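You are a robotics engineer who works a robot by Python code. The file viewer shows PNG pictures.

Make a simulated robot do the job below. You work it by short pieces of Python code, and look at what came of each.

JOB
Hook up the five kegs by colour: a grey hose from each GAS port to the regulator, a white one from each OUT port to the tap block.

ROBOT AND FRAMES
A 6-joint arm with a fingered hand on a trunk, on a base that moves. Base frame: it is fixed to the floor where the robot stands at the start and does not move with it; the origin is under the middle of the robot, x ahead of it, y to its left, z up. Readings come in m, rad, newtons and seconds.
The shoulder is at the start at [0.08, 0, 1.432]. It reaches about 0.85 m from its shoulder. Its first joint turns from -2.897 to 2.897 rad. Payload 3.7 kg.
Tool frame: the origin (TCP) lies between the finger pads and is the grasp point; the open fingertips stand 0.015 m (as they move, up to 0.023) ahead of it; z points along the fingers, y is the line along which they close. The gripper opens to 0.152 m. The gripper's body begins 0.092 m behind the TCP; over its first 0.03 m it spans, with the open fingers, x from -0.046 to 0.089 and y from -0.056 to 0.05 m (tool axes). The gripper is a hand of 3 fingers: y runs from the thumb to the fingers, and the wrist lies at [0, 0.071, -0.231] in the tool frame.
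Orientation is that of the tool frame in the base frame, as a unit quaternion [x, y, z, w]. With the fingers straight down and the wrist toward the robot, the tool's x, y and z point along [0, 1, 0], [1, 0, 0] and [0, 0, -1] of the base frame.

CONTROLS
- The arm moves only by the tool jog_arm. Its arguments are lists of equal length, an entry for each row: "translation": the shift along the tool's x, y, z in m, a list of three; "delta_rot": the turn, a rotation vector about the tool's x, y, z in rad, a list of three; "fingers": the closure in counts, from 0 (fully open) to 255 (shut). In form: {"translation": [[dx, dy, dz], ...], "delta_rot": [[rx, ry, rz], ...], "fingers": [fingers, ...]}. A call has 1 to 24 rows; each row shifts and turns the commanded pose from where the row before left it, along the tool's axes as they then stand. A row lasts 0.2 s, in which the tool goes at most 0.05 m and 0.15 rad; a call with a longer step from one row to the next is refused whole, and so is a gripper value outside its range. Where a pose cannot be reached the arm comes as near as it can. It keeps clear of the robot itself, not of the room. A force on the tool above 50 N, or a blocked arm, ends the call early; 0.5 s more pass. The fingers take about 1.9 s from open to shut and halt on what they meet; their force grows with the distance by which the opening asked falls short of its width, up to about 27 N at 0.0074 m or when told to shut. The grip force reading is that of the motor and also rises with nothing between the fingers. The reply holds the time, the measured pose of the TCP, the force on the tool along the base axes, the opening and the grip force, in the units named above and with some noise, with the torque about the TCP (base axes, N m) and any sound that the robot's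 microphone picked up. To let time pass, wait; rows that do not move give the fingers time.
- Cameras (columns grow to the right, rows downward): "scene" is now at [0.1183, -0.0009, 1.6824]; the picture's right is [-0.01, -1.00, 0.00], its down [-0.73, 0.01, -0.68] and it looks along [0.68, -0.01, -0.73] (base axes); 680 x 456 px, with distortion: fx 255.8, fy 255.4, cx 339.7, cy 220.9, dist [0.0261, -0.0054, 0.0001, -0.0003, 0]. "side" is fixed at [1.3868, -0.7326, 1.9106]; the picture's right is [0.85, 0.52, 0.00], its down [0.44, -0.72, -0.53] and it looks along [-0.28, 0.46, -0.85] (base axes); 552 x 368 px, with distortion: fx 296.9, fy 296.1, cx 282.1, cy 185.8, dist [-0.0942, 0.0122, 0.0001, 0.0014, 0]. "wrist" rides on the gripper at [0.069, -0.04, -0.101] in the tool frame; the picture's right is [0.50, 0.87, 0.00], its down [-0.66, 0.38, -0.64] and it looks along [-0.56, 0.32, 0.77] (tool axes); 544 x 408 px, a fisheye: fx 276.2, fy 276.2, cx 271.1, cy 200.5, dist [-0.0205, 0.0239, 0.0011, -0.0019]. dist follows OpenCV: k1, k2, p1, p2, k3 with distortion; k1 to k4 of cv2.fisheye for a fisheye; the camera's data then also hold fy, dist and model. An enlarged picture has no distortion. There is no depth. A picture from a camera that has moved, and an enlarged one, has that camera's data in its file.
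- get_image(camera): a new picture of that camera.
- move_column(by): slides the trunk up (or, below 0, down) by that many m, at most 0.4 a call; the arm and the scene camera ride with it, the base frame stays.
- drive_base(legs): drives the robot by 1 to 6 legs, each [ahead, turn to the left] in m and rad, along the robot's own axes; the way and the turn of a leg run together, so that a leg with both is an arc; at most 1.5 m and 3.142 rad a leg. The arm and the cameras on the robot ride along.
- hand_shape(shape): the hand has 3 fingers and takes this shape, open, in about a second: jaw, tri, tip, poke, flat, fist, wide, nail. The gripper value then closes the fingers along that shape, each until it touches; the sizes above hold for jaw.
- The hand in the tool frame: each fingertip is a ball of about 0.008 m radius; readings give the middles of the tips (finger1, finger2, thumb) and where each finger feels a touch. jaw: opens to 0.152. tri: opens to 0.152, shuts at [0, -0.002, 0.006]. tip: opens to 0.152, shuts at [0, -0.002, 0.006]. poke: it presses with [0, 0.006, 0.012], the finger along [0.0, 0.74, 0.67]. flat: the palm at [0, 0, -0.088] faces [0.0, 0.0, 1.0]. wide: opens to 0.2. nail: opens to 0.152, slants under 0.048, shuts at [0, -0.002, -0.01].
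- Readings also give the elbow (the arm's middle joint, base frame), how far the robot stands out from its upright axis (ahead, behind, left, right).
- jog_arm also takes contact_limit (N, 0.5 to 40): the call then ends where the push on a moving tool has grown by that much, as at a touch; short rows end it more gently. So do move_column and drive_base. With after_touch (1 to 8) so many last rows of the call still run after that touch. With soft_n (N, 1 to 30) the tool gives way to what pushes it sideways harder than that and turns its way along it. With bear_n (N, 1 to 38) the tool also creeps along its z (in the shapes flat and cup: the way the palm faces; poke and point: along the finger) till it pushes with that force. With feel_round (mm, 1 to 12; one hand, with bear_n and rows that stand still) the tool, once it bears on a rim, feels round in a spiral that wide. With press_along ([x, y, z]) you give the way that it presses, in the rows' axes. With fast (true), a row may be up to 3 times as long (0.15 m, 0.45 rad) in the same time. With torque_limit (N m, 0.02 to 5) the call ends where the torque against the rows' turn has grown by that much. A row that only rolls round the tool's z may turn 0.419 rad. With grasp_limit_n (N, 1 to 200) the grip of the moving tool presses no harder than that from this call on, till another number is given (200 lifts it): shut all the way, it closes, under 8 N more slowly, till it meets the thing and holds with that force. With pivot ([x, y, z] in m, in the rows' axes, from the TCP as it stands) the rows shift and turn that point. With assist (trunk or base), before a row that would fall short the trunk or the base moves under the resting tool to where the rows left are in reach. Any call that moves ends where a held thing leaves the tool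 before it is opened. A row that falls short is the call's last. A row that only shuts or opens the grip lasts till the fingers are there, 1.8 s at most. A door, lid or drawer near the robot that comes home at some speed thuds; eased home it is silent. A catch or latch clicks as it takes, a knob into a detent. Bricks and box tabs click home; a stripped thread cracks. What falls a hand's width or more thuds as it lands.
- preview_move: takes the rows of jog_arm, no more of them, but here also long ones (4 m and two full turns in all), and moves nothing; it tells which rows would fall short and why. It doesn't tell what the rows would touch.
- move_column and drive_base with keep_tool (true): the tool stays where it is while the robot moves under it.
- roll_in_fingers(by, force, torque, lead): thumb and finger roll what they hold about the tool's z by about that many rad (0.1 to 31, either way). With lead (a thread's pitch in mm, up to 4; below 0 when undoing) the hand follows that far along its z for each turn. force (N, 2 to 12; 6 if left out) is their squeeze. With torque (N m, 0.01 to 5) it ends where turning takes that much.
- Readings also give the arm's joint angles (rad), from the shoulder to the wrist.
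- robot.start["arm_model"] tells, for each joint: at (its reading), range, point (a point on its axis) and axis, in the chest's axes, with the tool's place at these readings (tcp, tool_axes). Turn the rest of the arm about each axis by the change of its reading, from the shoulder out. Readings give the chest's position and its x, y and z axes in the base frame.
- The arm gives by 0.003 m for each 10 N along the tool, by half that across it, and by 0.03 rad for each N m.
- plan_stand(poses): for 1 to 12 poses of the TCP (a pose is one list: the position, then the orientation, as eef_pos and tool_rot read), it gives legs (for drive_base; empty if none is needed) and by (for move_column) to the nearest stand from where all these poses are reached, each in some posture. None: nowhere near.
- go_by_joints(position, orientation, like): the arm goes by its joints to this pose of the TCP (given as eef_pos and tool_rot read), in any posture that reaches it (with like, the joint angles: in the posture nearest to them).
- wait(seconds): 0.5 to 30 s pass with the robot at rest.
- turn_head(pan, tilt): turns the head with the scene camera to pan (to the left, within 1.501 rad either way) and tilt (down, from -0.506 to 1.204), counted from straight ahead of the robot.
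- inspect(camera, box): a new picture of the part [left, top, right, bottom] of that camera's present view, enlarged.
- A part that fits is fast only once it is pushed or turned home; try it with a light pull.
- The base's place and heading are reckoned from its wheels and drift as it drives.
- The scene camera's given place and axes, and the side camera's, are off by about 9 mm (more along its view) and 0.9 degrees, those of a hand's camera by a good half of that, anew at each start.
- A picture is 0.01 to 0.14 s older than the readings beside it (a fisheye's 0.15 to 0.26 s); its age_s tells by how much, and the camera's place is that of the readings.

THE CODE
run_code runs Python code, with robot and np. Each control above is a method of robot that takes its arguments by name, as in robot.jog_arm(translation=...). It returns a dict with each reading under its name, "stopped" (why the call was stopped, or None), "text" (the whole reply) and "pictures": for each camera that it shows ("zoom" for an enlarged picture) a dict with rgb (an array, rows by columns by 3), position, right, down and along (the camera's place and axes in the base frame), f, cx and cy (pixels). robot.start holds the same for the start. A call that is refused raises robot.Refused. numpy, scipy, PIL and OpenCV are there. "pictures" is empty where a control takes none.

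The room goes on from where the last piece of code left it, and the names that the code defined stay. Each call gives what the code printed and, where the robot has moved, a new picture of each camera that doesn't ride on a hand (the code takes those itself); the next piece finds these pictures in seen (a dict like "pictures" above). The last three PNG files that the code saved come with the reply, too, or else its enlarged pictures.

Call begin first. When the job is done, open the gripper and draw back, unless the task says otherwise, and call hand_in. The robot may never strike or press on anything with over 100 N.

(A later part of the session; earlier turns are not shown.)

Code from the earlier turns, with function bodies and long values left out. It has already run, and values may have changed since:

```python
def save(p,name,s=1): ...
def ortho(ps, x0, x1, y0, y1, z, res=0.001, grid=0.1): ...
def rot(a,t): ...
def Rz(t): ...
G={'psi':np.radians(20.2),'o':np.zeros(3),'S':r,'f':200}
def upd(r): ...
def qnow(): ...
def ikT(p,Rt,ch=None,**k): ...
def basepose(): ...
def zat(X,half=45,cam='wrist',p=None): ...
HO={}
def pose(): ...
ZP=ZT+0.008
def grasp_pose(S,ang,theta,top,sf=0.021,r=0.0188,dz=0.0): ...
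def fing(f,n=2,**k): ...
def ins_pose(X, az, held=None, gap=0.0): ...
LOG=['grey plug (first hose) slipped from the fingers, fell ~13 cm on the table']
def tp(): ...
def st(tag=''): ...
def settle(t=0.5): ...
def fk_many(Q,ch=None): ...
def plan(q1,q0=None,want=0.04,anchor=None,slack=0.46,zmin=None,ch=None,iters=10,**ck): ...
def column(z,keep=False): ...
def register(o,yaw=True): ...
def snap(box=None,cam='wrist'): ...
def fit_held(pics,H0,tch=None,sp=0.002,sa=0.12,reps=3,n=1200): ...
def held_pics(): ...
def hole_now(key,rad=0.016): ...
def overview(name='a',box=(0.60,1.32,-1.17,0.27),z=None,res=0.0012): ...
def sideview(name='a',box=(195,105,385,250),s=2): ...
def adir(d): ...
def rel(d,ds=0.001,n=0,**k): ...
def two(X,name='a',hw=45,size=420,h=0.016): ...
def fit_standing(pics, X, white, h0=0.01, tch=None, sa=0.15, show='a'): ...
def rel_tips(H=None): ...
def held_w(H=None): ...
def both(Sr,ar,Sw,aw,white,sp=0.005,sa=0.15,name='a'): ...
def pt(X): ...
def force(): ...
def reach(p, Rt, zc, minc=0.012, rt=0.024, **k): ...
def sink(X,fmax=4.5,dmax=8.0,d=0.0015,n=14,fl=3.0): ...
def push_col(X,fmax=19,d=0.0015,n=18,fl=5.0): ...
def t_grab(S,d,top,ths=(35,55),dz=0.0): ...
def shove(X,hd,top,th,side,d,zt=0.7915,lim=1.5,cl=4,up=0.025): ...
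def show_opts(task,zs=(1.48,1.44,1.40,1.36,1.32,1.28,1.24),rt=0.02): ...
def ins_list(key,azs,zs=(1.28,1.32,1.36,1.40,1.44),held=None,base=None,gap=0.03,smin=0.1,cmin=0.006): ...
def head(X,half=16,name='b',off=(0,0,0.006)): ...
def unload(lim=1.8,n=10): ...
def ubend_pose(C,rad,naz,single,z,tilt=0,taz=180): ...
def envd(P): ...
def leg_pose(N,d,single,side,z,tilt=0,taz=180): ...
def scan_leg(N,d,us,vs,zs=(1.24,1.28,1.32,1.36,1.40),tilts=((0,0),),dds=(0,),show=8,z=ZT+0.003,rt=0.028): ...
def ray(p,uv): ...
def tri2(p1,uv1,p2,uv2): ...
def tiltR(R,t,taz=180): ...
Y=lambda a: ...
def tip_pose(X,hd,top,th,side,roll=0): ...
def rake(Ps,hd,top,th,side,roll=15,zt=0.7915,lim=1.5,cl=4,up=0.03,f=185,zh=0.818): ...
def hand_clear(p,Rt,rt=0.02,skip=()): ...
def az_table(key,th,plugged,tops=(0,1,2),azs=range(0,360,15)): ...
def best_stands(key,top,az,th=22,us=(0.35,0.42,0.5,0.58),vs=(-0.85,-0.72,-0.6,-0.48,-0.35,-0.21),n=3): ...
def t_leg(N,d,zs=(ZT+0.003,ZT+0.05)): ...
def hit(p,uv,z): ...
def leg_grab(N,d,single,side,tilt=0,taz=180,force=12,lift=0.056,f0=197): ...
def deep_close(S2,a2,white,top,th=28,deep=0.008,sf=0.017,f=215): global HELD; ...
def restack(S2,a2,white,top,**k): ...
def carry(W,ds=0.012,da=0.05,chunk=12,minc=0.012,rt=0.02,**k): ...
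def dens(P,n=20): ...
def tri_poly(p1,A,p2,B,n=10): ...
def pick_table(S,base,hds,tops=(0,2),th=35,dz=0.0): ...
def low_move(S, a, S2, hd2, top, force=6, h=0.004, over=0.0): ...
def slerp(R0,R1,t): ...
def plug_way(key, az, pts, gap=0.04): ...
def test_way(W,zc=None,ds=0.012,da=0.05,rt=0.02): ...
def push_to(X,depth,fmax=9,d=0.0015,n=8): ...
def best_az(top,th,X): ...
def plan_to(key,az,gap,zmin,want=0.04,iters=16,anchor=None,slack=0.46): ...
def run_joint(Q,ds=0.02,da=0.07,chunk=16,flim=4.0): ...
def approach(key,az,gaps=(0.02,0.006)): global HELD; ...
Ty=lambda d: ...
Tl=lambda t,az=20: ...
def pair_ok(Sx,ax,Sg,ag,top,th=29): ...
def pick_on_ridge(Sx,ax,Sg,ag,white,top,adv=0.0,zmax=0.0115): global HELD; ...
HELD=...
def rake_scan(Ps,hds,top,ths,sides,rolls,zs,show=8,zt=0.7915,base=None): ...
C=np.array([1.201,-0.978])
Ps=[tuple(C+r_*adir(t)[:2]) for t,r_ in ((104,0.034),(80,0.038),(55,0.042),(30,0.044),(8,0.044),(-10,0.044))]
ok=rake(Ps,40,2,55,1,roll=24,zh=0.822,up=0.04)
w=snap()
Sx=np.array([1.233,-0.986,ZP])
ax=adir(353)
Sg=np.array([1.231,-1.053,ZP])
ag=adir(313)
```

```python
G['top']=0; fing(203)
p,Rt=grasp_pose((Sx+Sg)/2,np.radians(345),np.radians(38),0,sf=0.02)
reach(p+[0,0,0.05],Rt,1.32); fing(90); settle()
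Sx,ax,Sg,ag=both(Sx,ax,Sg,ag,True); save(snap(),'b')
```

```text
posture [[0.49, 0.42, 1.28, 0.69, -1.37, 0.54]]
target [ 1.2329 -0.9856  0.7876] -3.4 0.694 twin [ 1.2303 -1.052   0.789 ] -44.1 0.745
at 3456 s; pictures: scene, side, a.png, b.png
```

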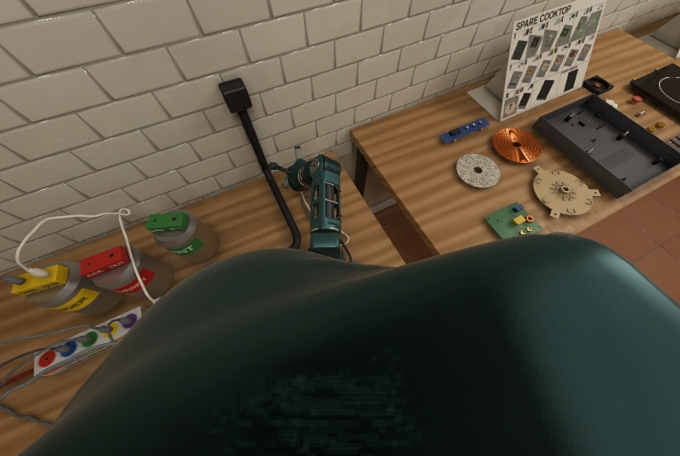

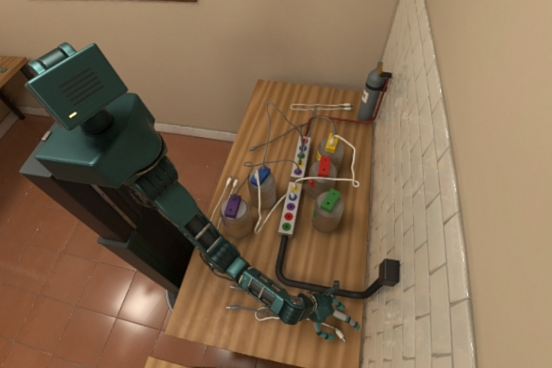

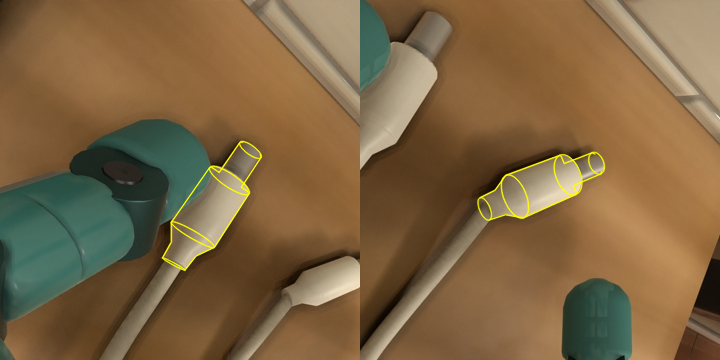

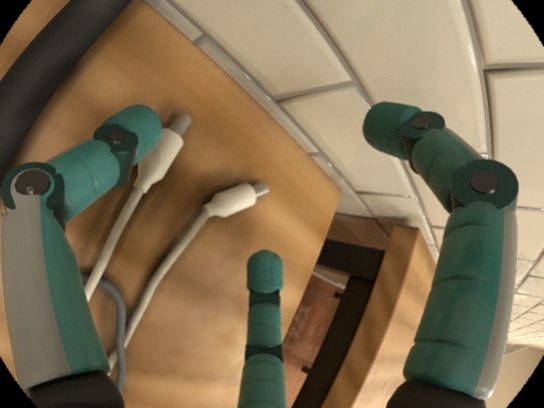

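```python
ok=pick_on_ridge(Sx,ax,Sg,ag,True,0,zmax=0.0115)
```

```text
pair 0.4 (0.0201, 'black', 'tk1', 0) [ 0.5   0.44  1.02  0.79 -1.31  0.18] [ 0.31  0.33  1.16  0.41 -0.7   0.99]
208 z 0.8019 tipz [0.8161 0.7893 0.7893] r [0.0223 0.0219 0.022 ] tz [0.007  0.0056 0.0062] [False, False, True] chord None 0.0278 0.0 [0.0, 0.0, 1.6]
219 z 0.7996 tipz [0.8103 0.7882 0.7897] r [0.0173 0.0169 0.0165] tz [0.0061 0.0068 0.0061] [False, True, True] chord 21.3 0.0187 0.3 [-0.2, 1.6, 3.1]
pinched z 0.7988 tipz [0.804  0.7892 0.7888] r [0.0081 0.0152 0.0158] tz [0.0024 0.0059 0.0058] [False, True, True] chord 17.5 0.0163 5.9 [-1.2, 1.7, 4.4]
lifted z 0.8182 tipz [0.8234 0.8087 0.8082] r [0.0081 0.0152 0.0158] tz [0.0024 0.0059 0.0058] [False, True, True] chord 15.0 0.0154 6.3 [-0.4, 0.1, 0.3]
held [ 0.4 -0.6 19.9] [0.528 0.281 0.801] th 36.7 score 0.576 off []
tips (behind shoulder, left, up) mm [[9.2, -0.0, 16.8], [16.0, -13.6, 2.5], [15.9, 13.1, 1.6]]
over twin z 0.8167 tipz [0.8217 0.8071 0.8068] r [0.0081 0.0152 0.0158] tz [0.0024 0.0059 0.0058] [False, True, True] chord 13.2 0.0154 6.3 [0.0, -0.5, 0.1]
open z 0.8171 tipz [0.8278 0.8052 0.806 ] r [0.0179 0.0204 0.0196] tz [0.0062 0.0059 0.0061] [False, False, False] chord None 0.0221 0.1 [-0.4, 0.2, 1.1]
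low z 0.8077 tipz [0.8217 0.7957 0.7966] r [0.0196 0.0204 0.0196] tz [0.0062 0.0059 0.0061] [False, False, True] chord None 0.0231 0.1 [0.7, -0.1, 1.1]
10 N z 0.8074 tipz [0.8167 0.7981 0.7977] r [0.0136 0.0141 0.0147] tz [0.0052 0.0063 0.0067] [True, True, True] chord 16.2 0.0129 7.9 [-0.3, -0.8, 0.1]
up z 0.8182 tipz [0.8267 0.8089 0.8085] r [0.0133 0.0141 0.0147] tz [0.0063 0.0063 0.0067] [True, True, True] chord 15.6 0.0128 10.1 [-0.9, -0.9, -0.4]
held [ 8.  -3.2 21. ] [ 0.45  -0.074  0.89 ] th 27.2 score 0.564 off []
tips (behind shoulder, left, up) mm [[12.4, -2.4, 13.1], [22.9, -13.5, -4.6], [15.5, 10.1, -7.8]]
at 3480 s; pictures: scene, side, a.png, b.png
```

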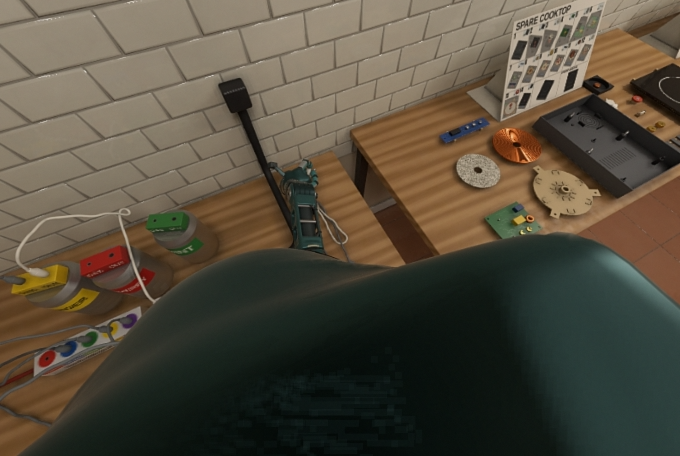

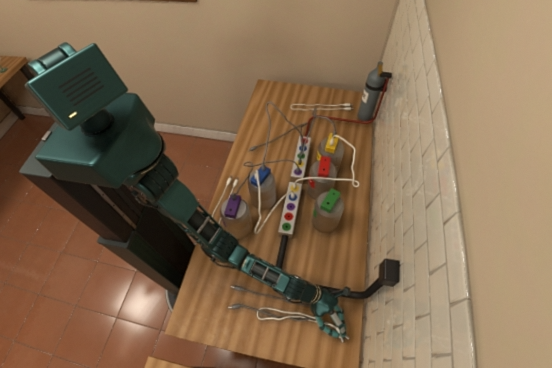

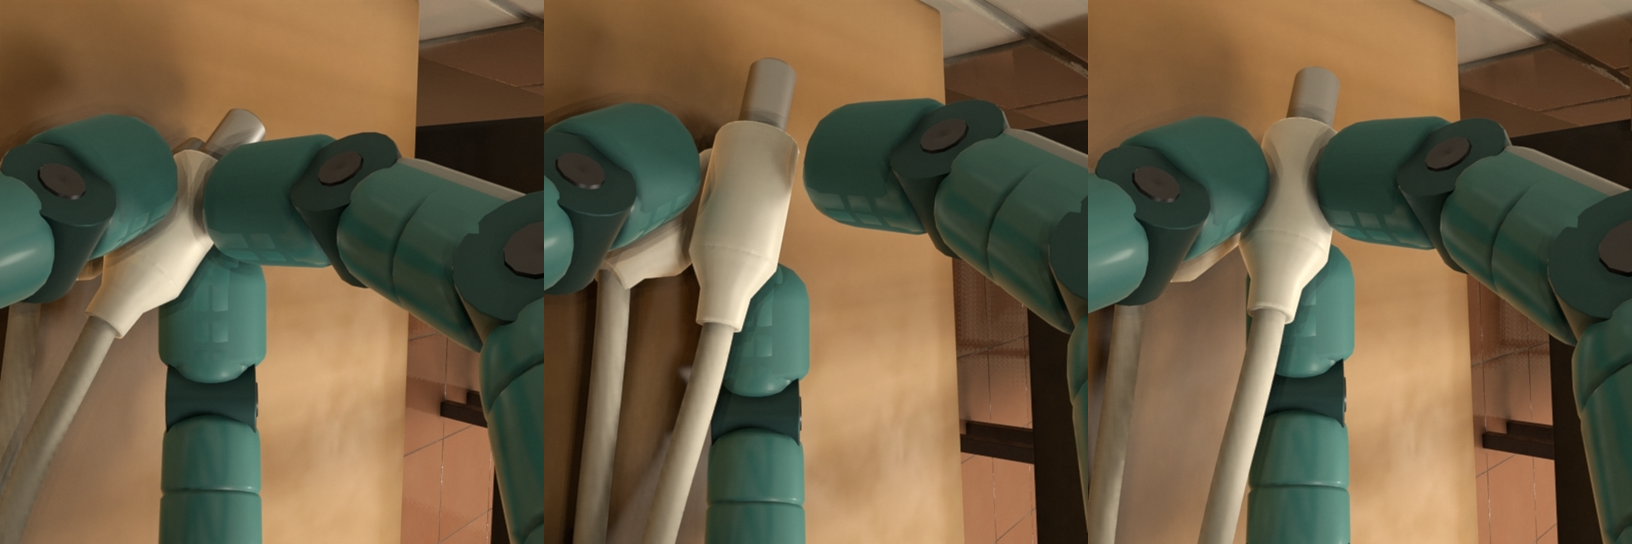

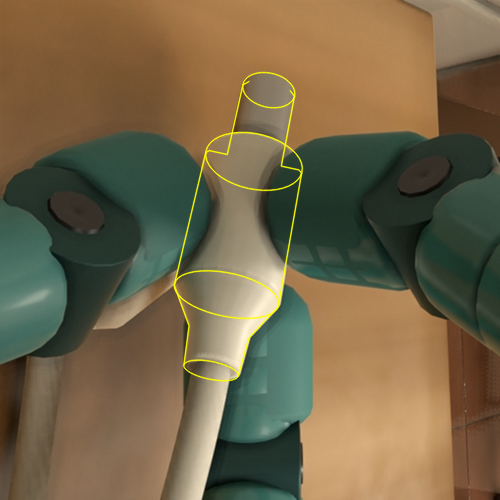

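```python
fing(255,5,grasp_limit_n=200); st('shut'); H=fit_held(held_pics()[:1],HELD,tp(),sa=0.15); rel_tips(H); HELD=H
rel([-0.03,0.01,0.04],0.012); column(1.48); settle(); st()
p,Rt=pose(); R1=rot(np.array([0,1.,0]),np.radians(-15))@Rz(np.radians(15))@Rt
W=[([1.12,-1.01,1.12],R1)]
if test_way(W): carry(W,ds=0.016)
H=fit_held(held_pics()[:1],HELD,tp(),sa=0.15); rel_tips(H); HELD=H
sideview('a',(205,225,385,345),1); save(snap(),'b')
```

```text
shut z 0.8182 tipz [0.8268 0.8102 0.8094] r [0.0126 0.0124 0.0135] tz [0.0049 0.0053 0.0051] [True, True, True] chord 14.3 0.0135 26.8 [-1.2, 0.1, 0.0]
held [ 7.2 -3.  20.5] [ 0.395 -0.067  0.916] th 23.6 score 0.571 off []
tips (behind shoulder, left, up) mm [[13.5, -1.9, 12.7], [21.6, -12.3, -4.4], [16.5, 9.1, -7.3]]
 z 1.0194 tipz [1.0281 1.0115 1.0107] r [0.0126 0.0124 0.0135] tz [0.0049 0.0053 0.0051] [True, True, True] chord 14.8 0.0134 19.1 [-0.8, -0.3, -0.6]
11 (0.0458, 'box', 'cam', 0) min [ 0.33 -0.03  1.58  0.36 -1.14  0.67] max [ 0.53  0.19  2.01  0.76 -0.95  1.08] end [ 0.53 -0.03  2.01  0.76 -1.14  0.67]
8 (0.0497, 'box', 'cam', 0) ([[0.43, 0.04, 1.86, 0.58, -1.05, 0.84], [0.53, -0.03, 2.01, 0.76, -1.14, 0.67]], 'q2min', np.float64(-0.03))
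carried z 1.1208 tipz [1.1296 1.1121 1.114 ] r [0.0107 0.0124 0.0135] tz [0.0051 0.0053 0.0051] [True, True, True] chord 14.8 0.0137 18.8 [-0.5, 0.3, -0.6]
held [ 5.8 -2.7 21.8] [ 0.332 -0.05   0.942] th 19.6 score 0.498 off []
tips (behind shoulder, left, up) mm [[14.9, -1.3, 11.3], [21.4, -12.1, -4.3], [17.3, 9.6, -6.6]]
at 3491 s; pictures: scene, side, a.png, b.png
```

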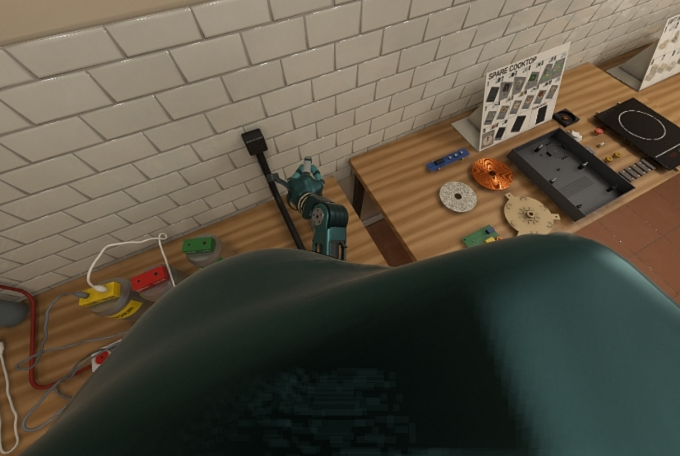

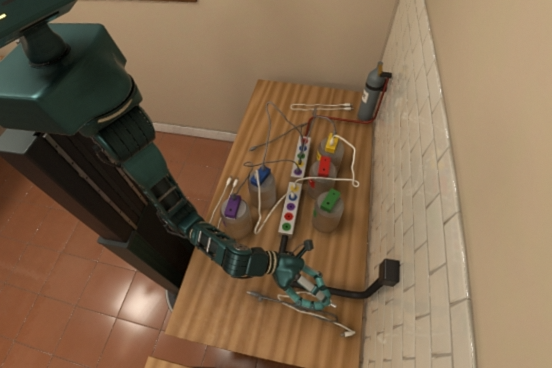

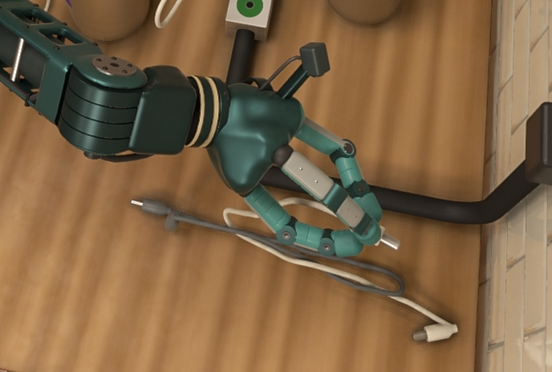

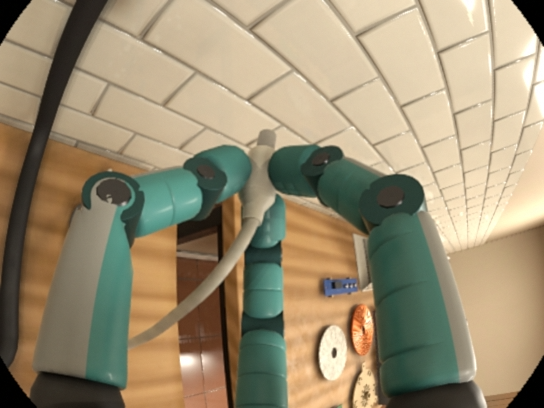

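```python
p,Rt=pose(); W=[([1.10,-0.98,1.28],rot(np.array([0,1.,0]),np.radians(-12))@Rt)]
if test_way(W): carry(W,ds=0.014)
settle(1.5); sideview('a',(205,225,385,368),1); overview('b',box=(0.70,1.32,-1.2,-0.7),res=0.001)
```

```text
14 (0.0838, 'self', 'elbow', 2) min [ 0.49 -0.04  2.05  0.71 -1.3   0.7 ] max [ 0.53  0.02  2.44  0.75 -1.15  0.96] end [ 0.49  0.02  2.44  0.71 -1.3   0.96]
12 (0.1144, 'box', 'ttip', 0) ([[0.51, -0.03, 2.28, 0.73, -1.23, 0.83], [0.49, 0.02, 2.44, 0.71, -1.3, 0.96]], 'q2min', np.float64(-0.04))
carried z 1.2797 tipz [1.2897 1.2709 1.2748] r [0.0107 0.0124 0.0135] tz [0.0051 0.0053 0.0051] [True, True, True] chord 14.9 0.014 19.1 [-0.6, 0.8, 0.2]
at 3500 s; pictures: scene, side, a.png, b.png
```

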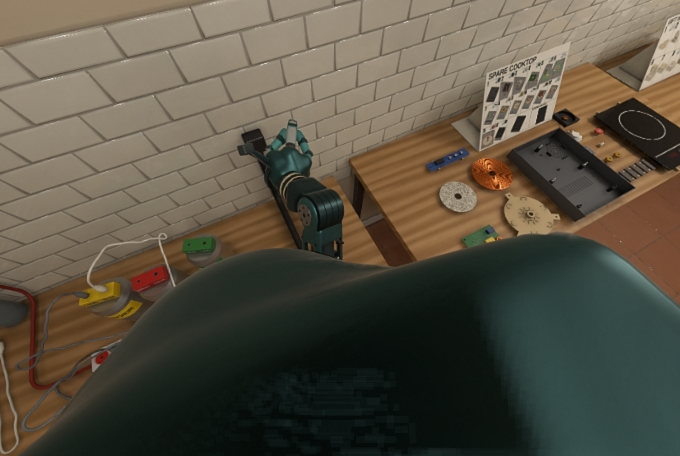

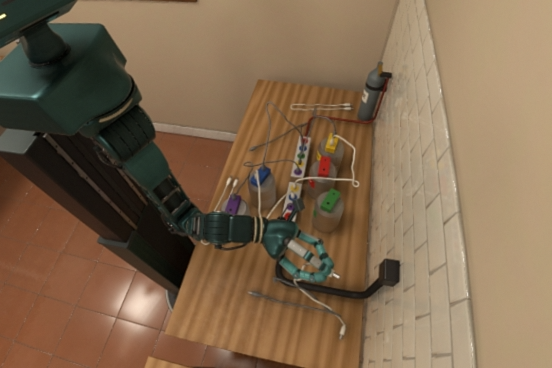

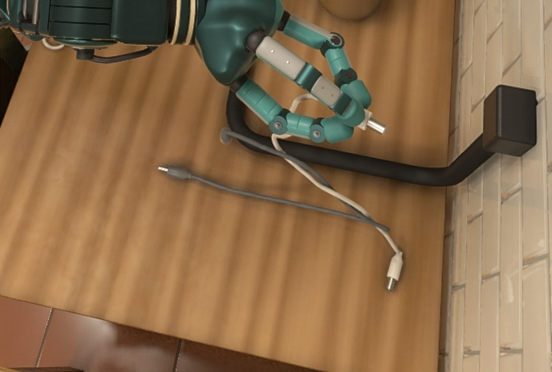

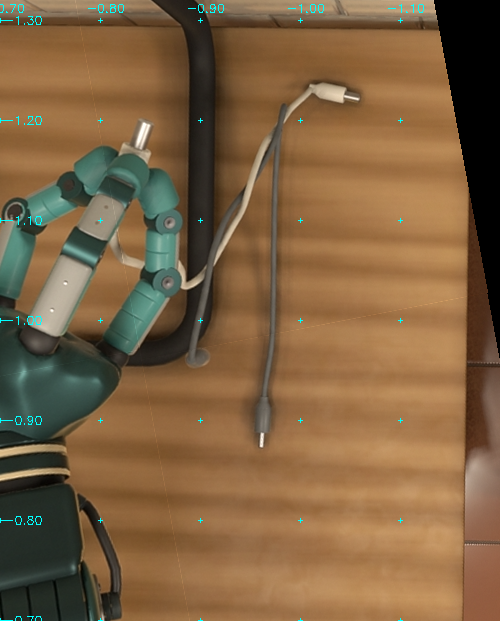

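```python
p,Rt=pose(); W=[([1.10,-0.97,1.36],rot(np.array([0,1.,0]),np.radians(-10))@Rt)]
if test_way(W): carry(W,ds=0.012)
r=upd(robot.drive_base(legs=[[-0.12,0]])); settle(1.5); st()
sideview('a',(175,195,375,350),1); H=fit_held(held_pics()[:1],HELD,tp(),sa=0.15); rel_tips(H); HELD=H
```

```text
7 (0.1057, 'self', 'elbow', 0) min [ 0.45  0.03  2.46  0.7  -1.3   0.97] max [ 0.48  0.11  2.54  0.71 -1.28  1.05] end [ 0.45  0.11  2.54  0.7  -1.28  1.05]
7 (0.1519, 'kegP', 'upper', 0) ([[0.47, 0.07, 2.5, 0.7, -1.29, 1.01], [0.45, 0.11, 2.54, 0.7, -1.28, 1.05]], 'q2min', np.float64(0.03))
carried z 1.3595 tipz [1.3694 1.3514 1.3563] r [0.01   0.0118 0.0141] tz [0.0049 0.0053 0.0057] [True, True, True] chord 13.9 0.0138 26.8 [-0.1, 0.4, -0.7]
 z 1.3591 tipz [1.3689 1.3509 1.3558] r [0.01   0.0118 0.0141] tz [0.0049 0.0053 0.0057] [True, True, True] chord 13.4 0.0143 26.6 [-0.9, -0.2, -0.4]
held [ 3.3 -2.3 21.1] [0.233 0.002 0.972] th 13.5 score 0.493 off []
tips (behind shoulder, left, up) mm [[14.5, -1.9, 11.5], [18.5, -12.1, -3.7], [15.9, 10.0, -6.2]]
at 3510 s; pictures: scene, side, a.png
```

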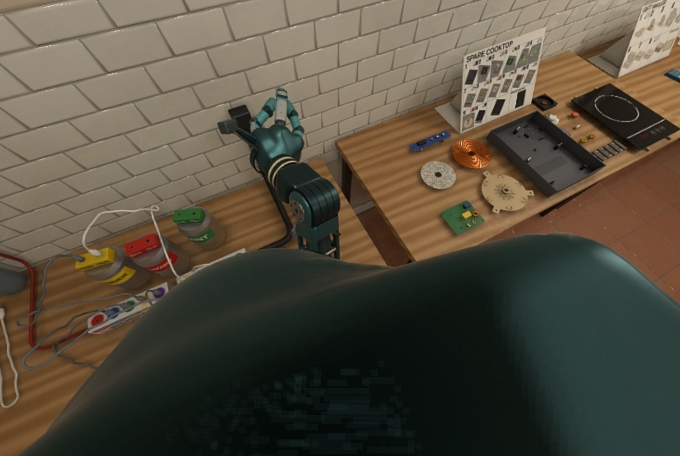

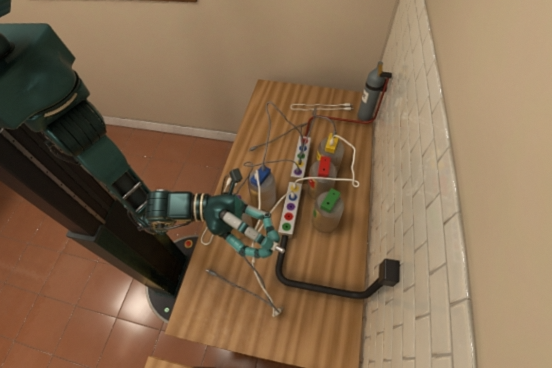

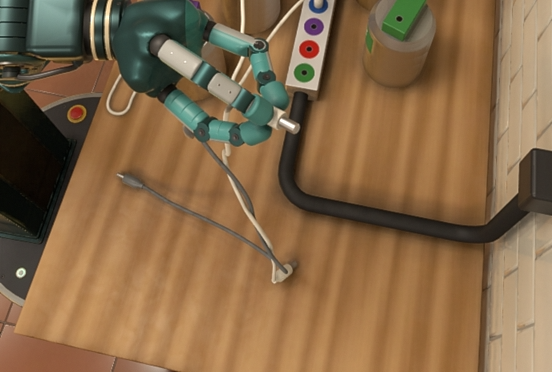

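```python
save(snap((230,245,300,325),'side'),'a'); w=snap(); save(w,'b')
r=upd(robot.turn_head(pan=-0.45,tilt=1.0)); save(snap(cam='scene'),'c'); print(qnow().round(2),pose()[0].round(3),held_w())
```

```text
[ 0.45  0.11  2.54  0.7  -1.28  1.05] [ 0.978 -0.973  1.359] (array([ 0.99798306, -0.97882301,  1.36322279]), array([ 0.88254059, -0.36753771,  0.29332257]))
at 3511 s; pictures: scene, side, a.png, b.png, c.png
```

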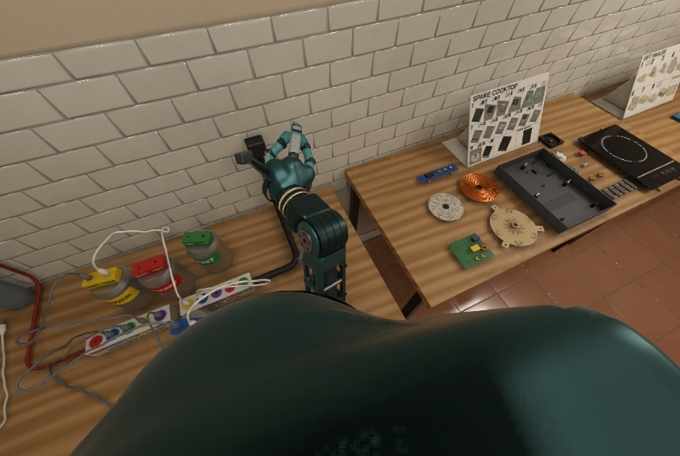

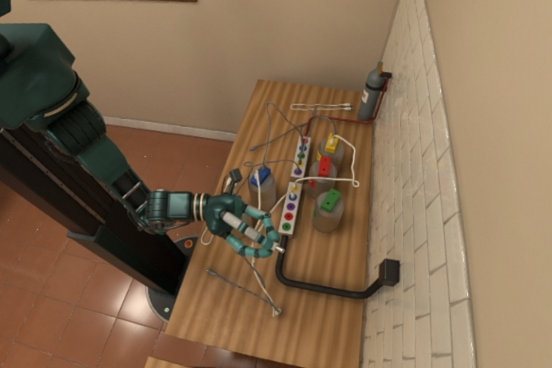

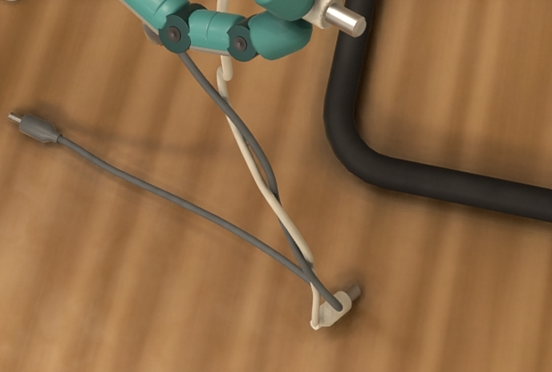

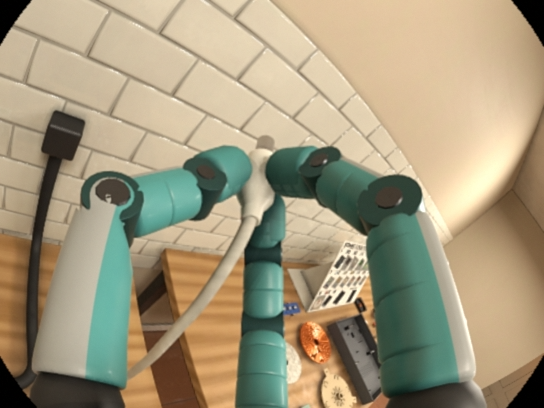

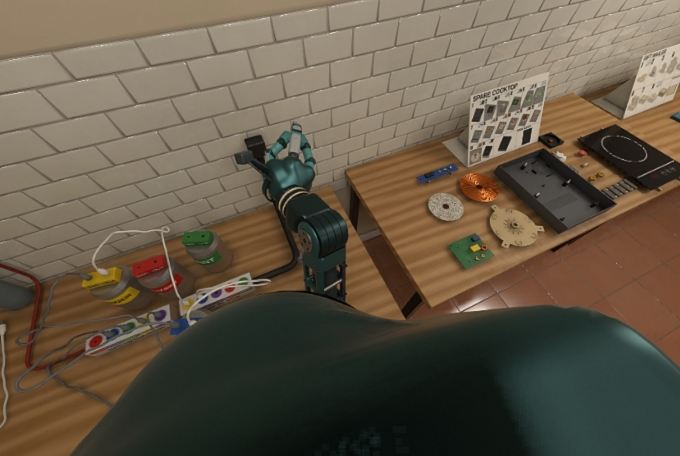

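```python
r=upd(robot.drive_base(legs=[[0.12,0]])); settle(1.0); st(); b=basepose(); print(b.round(3))
H=fit_held(held_pics()[:1],HELD,tp(),sa=0.1); rel_tips(H); HELD=H
G['target']='tapP'; G['canopy']=False
ins_list('tapP',range(0,360,15),zs=(1.44,1.48),held=HELD,base=(b[0],b[1]),cmin=0.002)
sideview('a',(175,165,375,350),1)
```

```text
z 1.3593 tipz [1.3691 1.3512 1.356 ] r [0.01   0.0118 0.0141] tz [0.0049 0.0053 0.0057] [True, True, True] chord 13.8 0.014 26.9 [-0.2, 0.3, -0.1]
[ 0.571 -0.841  0.019]
held [ 3.6 -2.5 20.5] [0.227 0.001 0.974] th 13.1 score 0.502 off []
tips (behind shoulder, left, up) mm [[14.1, -2.3, 11.2], [17.9, -12.5, -4.1], [15.4, 9.6, -6.5]]
0 (0.46, 1.44, (0.0036, 'kegG', 'cam'), [-0.42, 0.34, 1.21, 0.73, -1.46, 2.02])
0 (0.38, 1.48, (0.0036, 'kegG', 'cam'), [-0.42, 0.38, 1.0, 0.75, -1.33, 1.9])
45 (0.11, 1.44, (0.0035, 'kegR', 'cam'), [-0.5, 0.58, 0.8, 0.62, -1.78, 1.37])
210 (0.38, 1.48, (0.0082, 'kegB', 'f1k1'), [-0.86, 0.21, 1.25, -0.73, -1.54, -1.1])
225 (0.56, 1.48, (0.0159, 'plugtapB', 'f2m'), [-0.83, 0.14, 1.35, -0.73, -1.36, -1.33])
225 (0.44, 1.44, (0.0054, 'plugPg', 'elbow'), [-0.83, 0.13, 1.52, -0.71, -1.48, -1.44])
240 (0.68, 1.48, (0.0169, 'plugtapB', 'f2m'), [-0.78, 0.09, 1.42, -0.67, -1.17, -1.59])
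240 (0.62, 1.44, (0.0122, 'plugPg', 'fore'), [-0.78, 0.07, 1.59, -0.64, -1.3, -1.69])
255 (0.78, 1.44, (0.0166, 'plugPg', 'fore'), [-0.72, 0.04, 1.63, -0.5, -1.12, -1.99])
255 (0.71, 1.48, (0.0213, 'plugtapB', 'f2m'), [-0.72, 0.05, 1.46, -0.55, -0.99, -1.9])
270 (0.65, 1.48, (0.0267, 'kegG', 'tk1'), [-0.64, 0.04, 1.48, -0.33, -0.85, -2.29])
270 (0.62, 1.44, (0.025, 'plugPg', 'fore'), [-0.64, 0.03, 1.64, -0.29, -0.99, -2.35])
285 (0.25, 1.48, (0.0224, 'kegB', 'f2k1'), [-0.57, 0.05, 1.46, -0.03, -0.78, -2.74])
285 (0.25, 1.44, (0.0224, 'kegB', 'f2k1'), [-0.57, 0.04, 1.63, -0.03, -0.94, -2.75])
at 3516 s; pictures: scene, side, a.png
```

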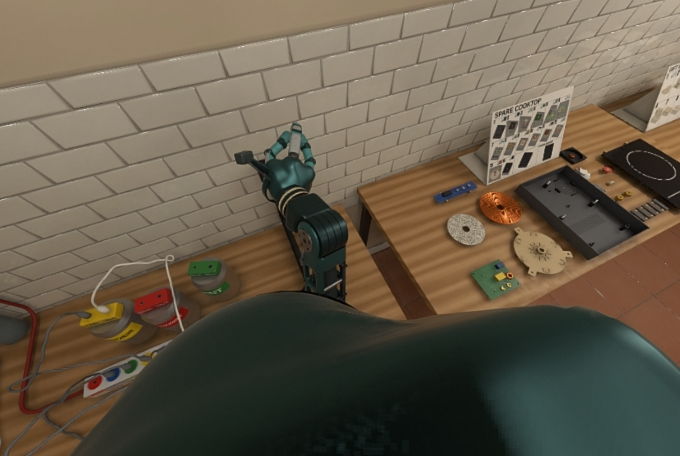

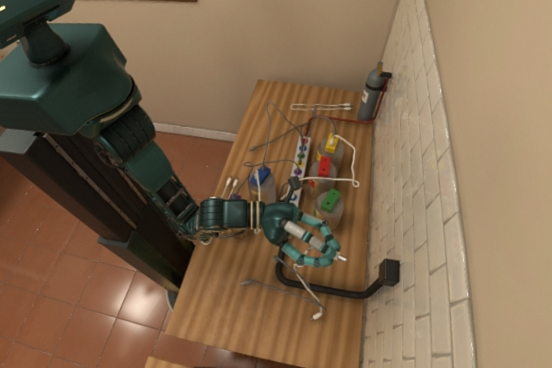

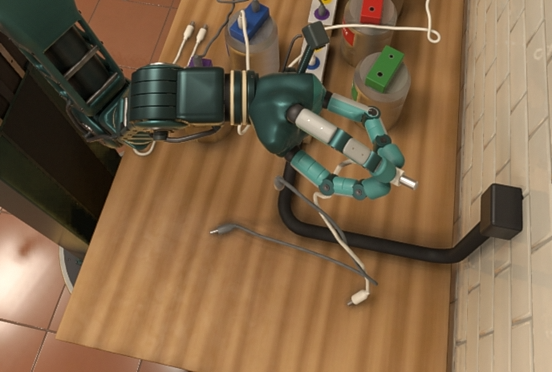

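```python
def plan_via(P,az,zmin,iters=14):
    p,Rt=ins_pose(np.array(P),np.radians(az),gap=0); c=[q for q in ikT(p,Rt) if q[4]<0]; q0=qnow(); c.sort(key=lambda q:np.abs(q-q0).sum()); print('goal',[q.round(2).tolist() for q in c])
    Q,cl,v=plan(c[0],want=0.04,zmin=zmin,iters=iters,held=HELD,rt=0.016); print(cl,v,'q2min',Q[:,1].min().round(2),'q3min',Q[:,2].min().round(2))
    P,RT=fk_many(Q)[:2]
    for i in range(0,len(Q),50): print(i,(P[i]+RT[i]@HELD['S']).round(2),(RT[i]@HELD['a']).round(2),Q[i].round(2))
    return Q
G['canopy']=True; Q=plan_via((1.02,-0.76,0.96),255,1.0)
```

```text
goal [[-0.13, -0.01, 2.03, -0.1, -1.3, -2.66]]
(0.0053, 'cW3', 'f1k1', 99) 0.0 q2min -0.07 q3min 2.03
0 [ 1.12 -0.97  1.36] [ 0.88 -0.37  0.29] [ 0.45  0.11  2.54  0.7  -1.28  1.05]
50 [ 1.12 -0.96  1.33] [ 0.91 -0.17  0.37] [ 0.41  0.01  2.48  0.53 -1.29  0.49]
100 [ 1.12 -0.93  1.3 ] [0.95 0.12 0.29] [ 0.39 -0.05  2.44  0.38 -1.3  -0.06]
150 [ 1.12 -0.9   1.26] [0.93 0.36 0.08] [ 0.39 -0.07  2.41  0.24 -1.3  -0.58]
200 [ 1.12 -0.88  1.23] [ 0.86  0.47 -0.21] [ 0.38 -0.04  2.39  0.13 -1.3  -1.06]
250 [ 1.12 -0.87  1.19] [ 0.72  0.47 -0.5 ] [ 0.34  0.    2.35  0.05 -1.29 -1.5 ]
300 [ 1.11 -0.84  1.13] [ 0.51  0.4  -0.76] [ 0.24  0.03  2.27 -0.02 -1.29 -1.91]
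350 [ 1.08 -0.8   1.05] [ 0.24  0.25 -0.94] [ 0.07  0.02  2.16 -0.06 -1.29 -2.29]
at 3516 s; pictures: none, as the robot has not moved
```

```python
ok=run_joint(Q,ds=0.02,da=0.08); H=fit_held(held_pics()[:1],HELD,tp(),sa=0.1); rel_tips(H); HELD=H
s=snap((195,165,375,335),'side'); w=snap(); save(s,'a'); save(w,'b'); G['w1'],G['s1']=w,s
```

```text
carried z 0.9958 tipz [0.9901 0.993  0.9901] r [0.0106 0.0118 0.0149] tz [0.0037 0.0053 0.006 ] [True, True, True] chord 15.0 0.0137 18.9 [0.0, -0.4, -0.4]
held [ 2.6 -2.  21.5] [0.222 0.06  0.973] th 13.3 score 0.528 off []
tips (behind shoulder, left, up) mm [[15.4, -1.7, 13.1], [18.1, -12.4, -3.0], [16.6, 10.4, -5.8]]
at 3529 s; pictures: scene, side, a.png, b.png
```

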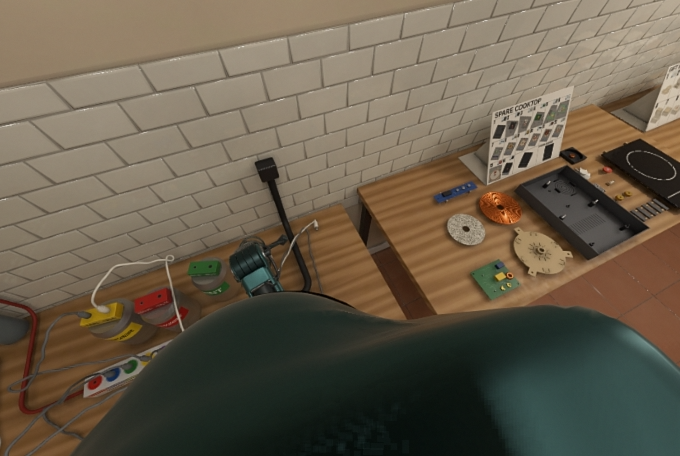

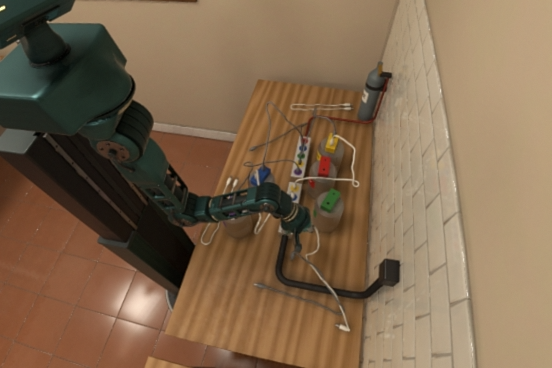

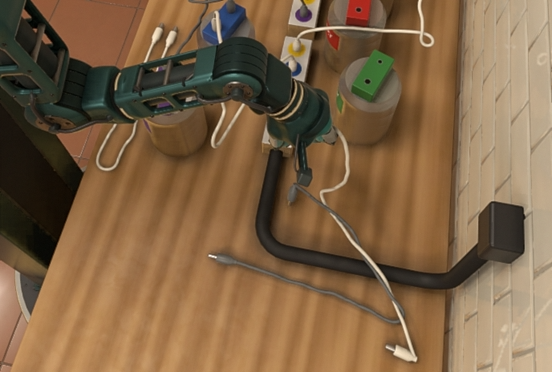

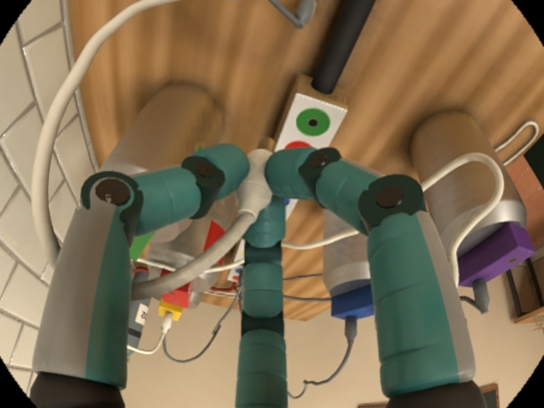

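```python
G['canopy']=False
W=plug_way('tapP',257,[((0.995,-0.67,0.925),0.7)],gap=0.035)
if test_way(W) and carry(W,ds=0.012):
    X=hole_now('tapP')
    if X is not None: register({'tapP':X})
    X=HO['tapP']; H=fit_held(held_pics(),HELD,tp(),sa=0.08); HELD=H
    approach('tapP',257,gaps=(0.015,0.003)); save(snap(),'b')
```

```text
17 (0.0314, 'kegB', 'f2k1', 16) min [-0.64 -0.05  1.66 -0.34 -1.27 -2.64] max [-0.17 -0.01  2.01 -0.11 -0.92 -2.33] end [-0.64 -0.02  1.66 -0.34 -0.92 -2.33]
17 (0.0316, 'kegB', 'f2k1', 16) ([[-0.41, -0.05, 1.87, -0.19, -1.07, -2.54], [-0.64, -0.02, 1.66, -0.34, -0.92, -2.33]], 'q2min', np.float64(-0.05))
carried z 0.9002 tipz [0.8953 0.8966 0.8948] r [0.0097 0.0098 0.0157] tz [0.0028 0.0052 0.0065] [True, True, True] chord 15.2 0.0136 19.1 [-0.1, -0.2, 0.4]
hole tapP [ 1.3 -0.6] r 5.2
registered 1 shift [ 1.3 -0.6] yaw 0.0 res 0.0
held [ 2.1 -2.6 21.9] [0.183 0.082 0.98 ] th 11.6 score 0.433 off [0.5 0.4]
held [ 2.  -2.5 22.3] [0.186 0.08  0.979] th 11.7 score 0.426 off [0.7 1.5]
held [ 2.4 -2.6 21.6] [0.18  0.09  0.979] th 11.6 score 0.484 off [ 1.  -0.1]
hole not seen
tips (behind shoulder, left, up) mm [[16.6, -2.7, 12.5], [17.2, -12.0, -1.8], [16.3, 10.4, -5.4]]
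[ 1.  -0.8  2.9]
at 3545 s; pictures: scene, side, a.png, b.png
```

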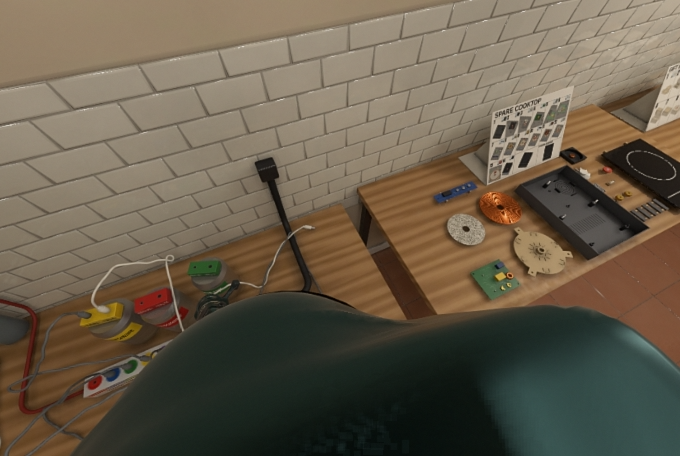

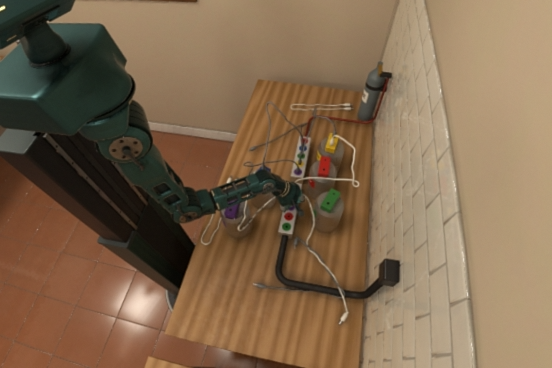

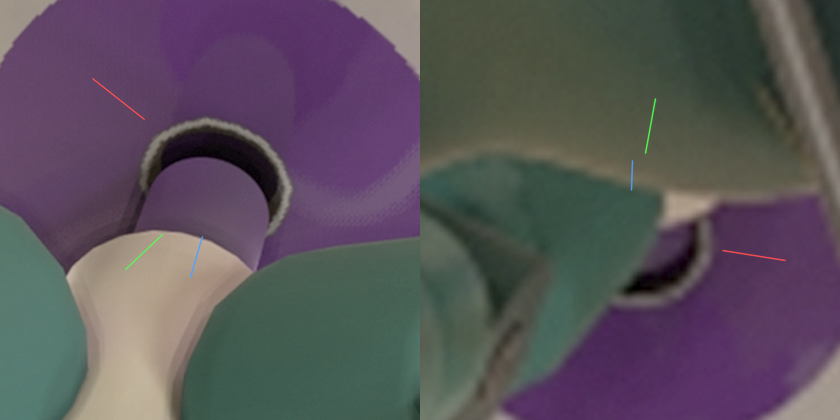

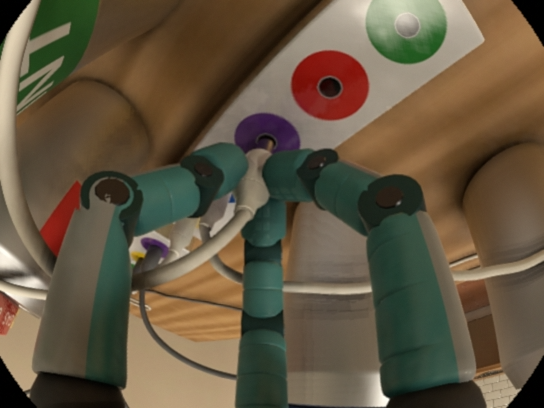

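```python
z,F=sink(X,dmax=8.0); two(X,'a'); st()
if z<-4.0:
    sn=push_col(X,fmax=18,fl=5.0); st(); two(X,'b')
```

```text
[(1.9, 0.0, 0.3), (-1.2, -0.0, 0.6), (-1.4, 0.1, 0.3), (-2.9, 1.3, 0.3), (-3.5, 3.1, 1.3), (-5.2, 3.7, 1.4), (-5.8, 5.8, 2.6)]
 z 0.8609 tipz [0.8555 0.8583 0.8558] r [0.0091 0.0101 0.0157] tz [0.0037 0.004  0.0065] [True, True, True] chord 15.2 0.0129 26.9 [1.0, -2.9, 5.3]
[(-7.0, 6.4, 0.1), (-7.2, 7.7, 0.2), (-7.6, 8.4, 0.4), (-7.8, 10.5, 0.6), (-8.7, 13.2, 1.7), (-9.1, 15.2, 0.2), (-9.1, 17.4, 1.3), (-9.6, 19.1, 0.6)]
 z 0.857 tipz [0.8527 0.8544 0.8522] r [0.008  0.0102 0.0157] tz [0.0027 0.004  0.0065] [True, True, True] chord 14.0 0.0135 26.8 [-1.3, -0.4, 18.4]
at 3571 s; pictures: scene, side, a.png, b.png
```

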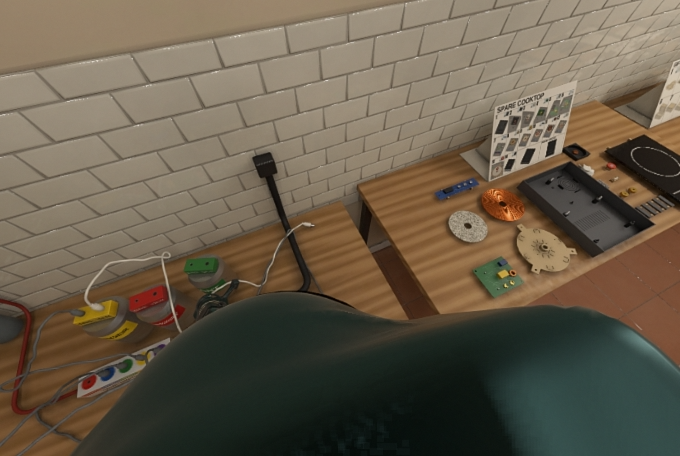

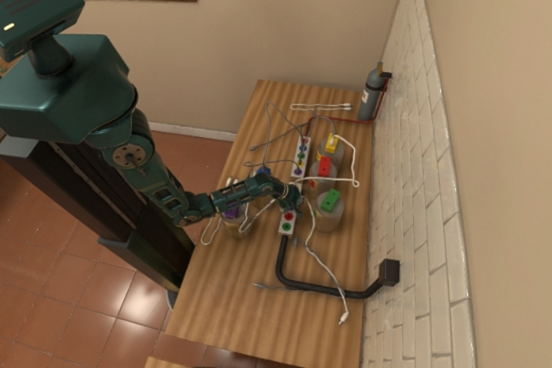

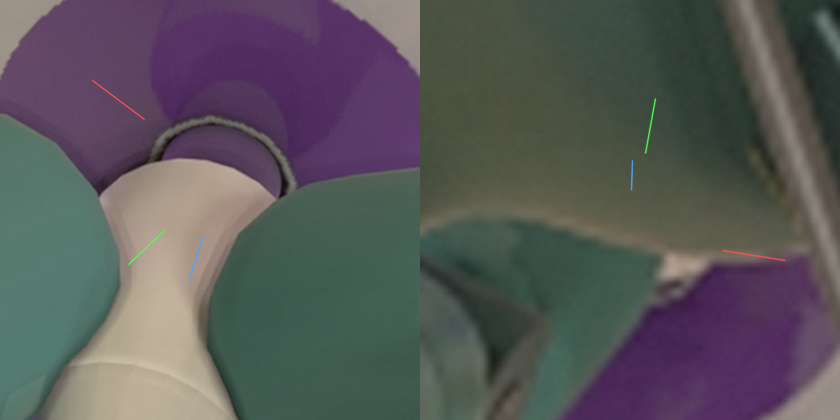

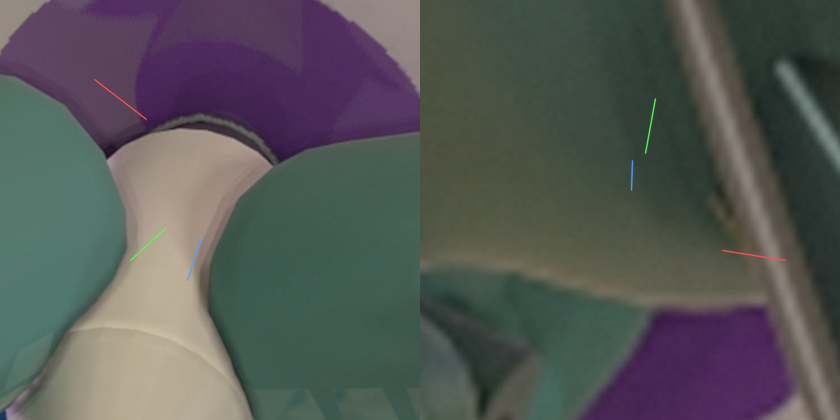

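```python
F,r=force(); print(F,[k for k in r.keys()]); print(r['text'][-900:]); print(tp())
save(snap(),'a'); sideview('c',(235,165,335,255),1)
pics=[snap([185,105,345,265]),zat(X+[0,0,0.02],23,'side')]; Ss,as_=fit_standing(pics[:1],X,True,h0=0.005,tch=tp(),sa=0.1,show='b'); print(held_w())
unload(lim=4)
```

```text
[-0.68 -0.48 19.32] ['stopped', 'text', 'time', 'eef_pos', 'tool_rot', 'wrist_force', 'mean force', 'wrist_torque', 'opening', 'grip_force', 'shape', 'fingertips', 'touch', 'joint angles', 'elbow', 'trunk travel left (down, up)', 'robot x, y, heading', 'stands out', 'chest position', 'chest axes', 'head pan, tilt', 'stops so far', 'pictures']
time: 3571.7
eef_pos: [1.1195, -0.2753, 0.8566]
tool_rot: [0.852, -0.512, -0.058, -0.091]
wrist_force: [-0.8, -0.8, 19.5]
mean force: [-0.68, -0.48, 19.32]
wrist_torque: [0.01, -0.06, -0.01]
opening: 0.0135
grip_force: 27.0
shape: tri
fingertips: [[0.0068, 0.0043, 0.0027], [-0.0091, 0.0047, 0.004], [0.0001, -0.0157, 0.0065]]
touch: [[0.005, -0.0002, 0.007], [-0.0051, 0.0025, 0.0035], [-0.0004, -0.012, 0.0065]]
joint angles: [-0.616, -0.021, 0.0, 1.564, -0.278, -0.768, -2.487]
elbow: [0.9084, -0.567, 1.1175]
trunk travel left (down, up): [-0.817, 0.023]
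robot x, y, heading: [0.8122, -0.619, 0.328]
stands out: [0.463, 0.268, 0.304, 0.304]
chest position: [0.814, -0.619, 1.4591]
chest axes: [[0.9452, 0.3264, 0.0019], [-0.3264, 0.9452, 0.001], [-0.0014, -0.0016, 1.0]]
head pan, tilt: [-0.45, 1.0]
stops so far: 1
[[0.005, -0.0002, 0.007], [-0.0051, 0.0025, 0.0035], [-0.0004, -0.012, 0.0065]]
standing: lean [ 0.7 -1.6] shoulder height mm 5.4 score 0.511
(array([ 0.971368  , -0.60394651,  0.83575607]), array([ 0.00379873,  0.01322718, -0.9999053 ]))
unload [18.7, 17.6, 13.5, 11.7, 9.7, 6.1, 4.4, 0.4]
at 3580 s; pictures: scene, side, a.png, c.png, b.png
```

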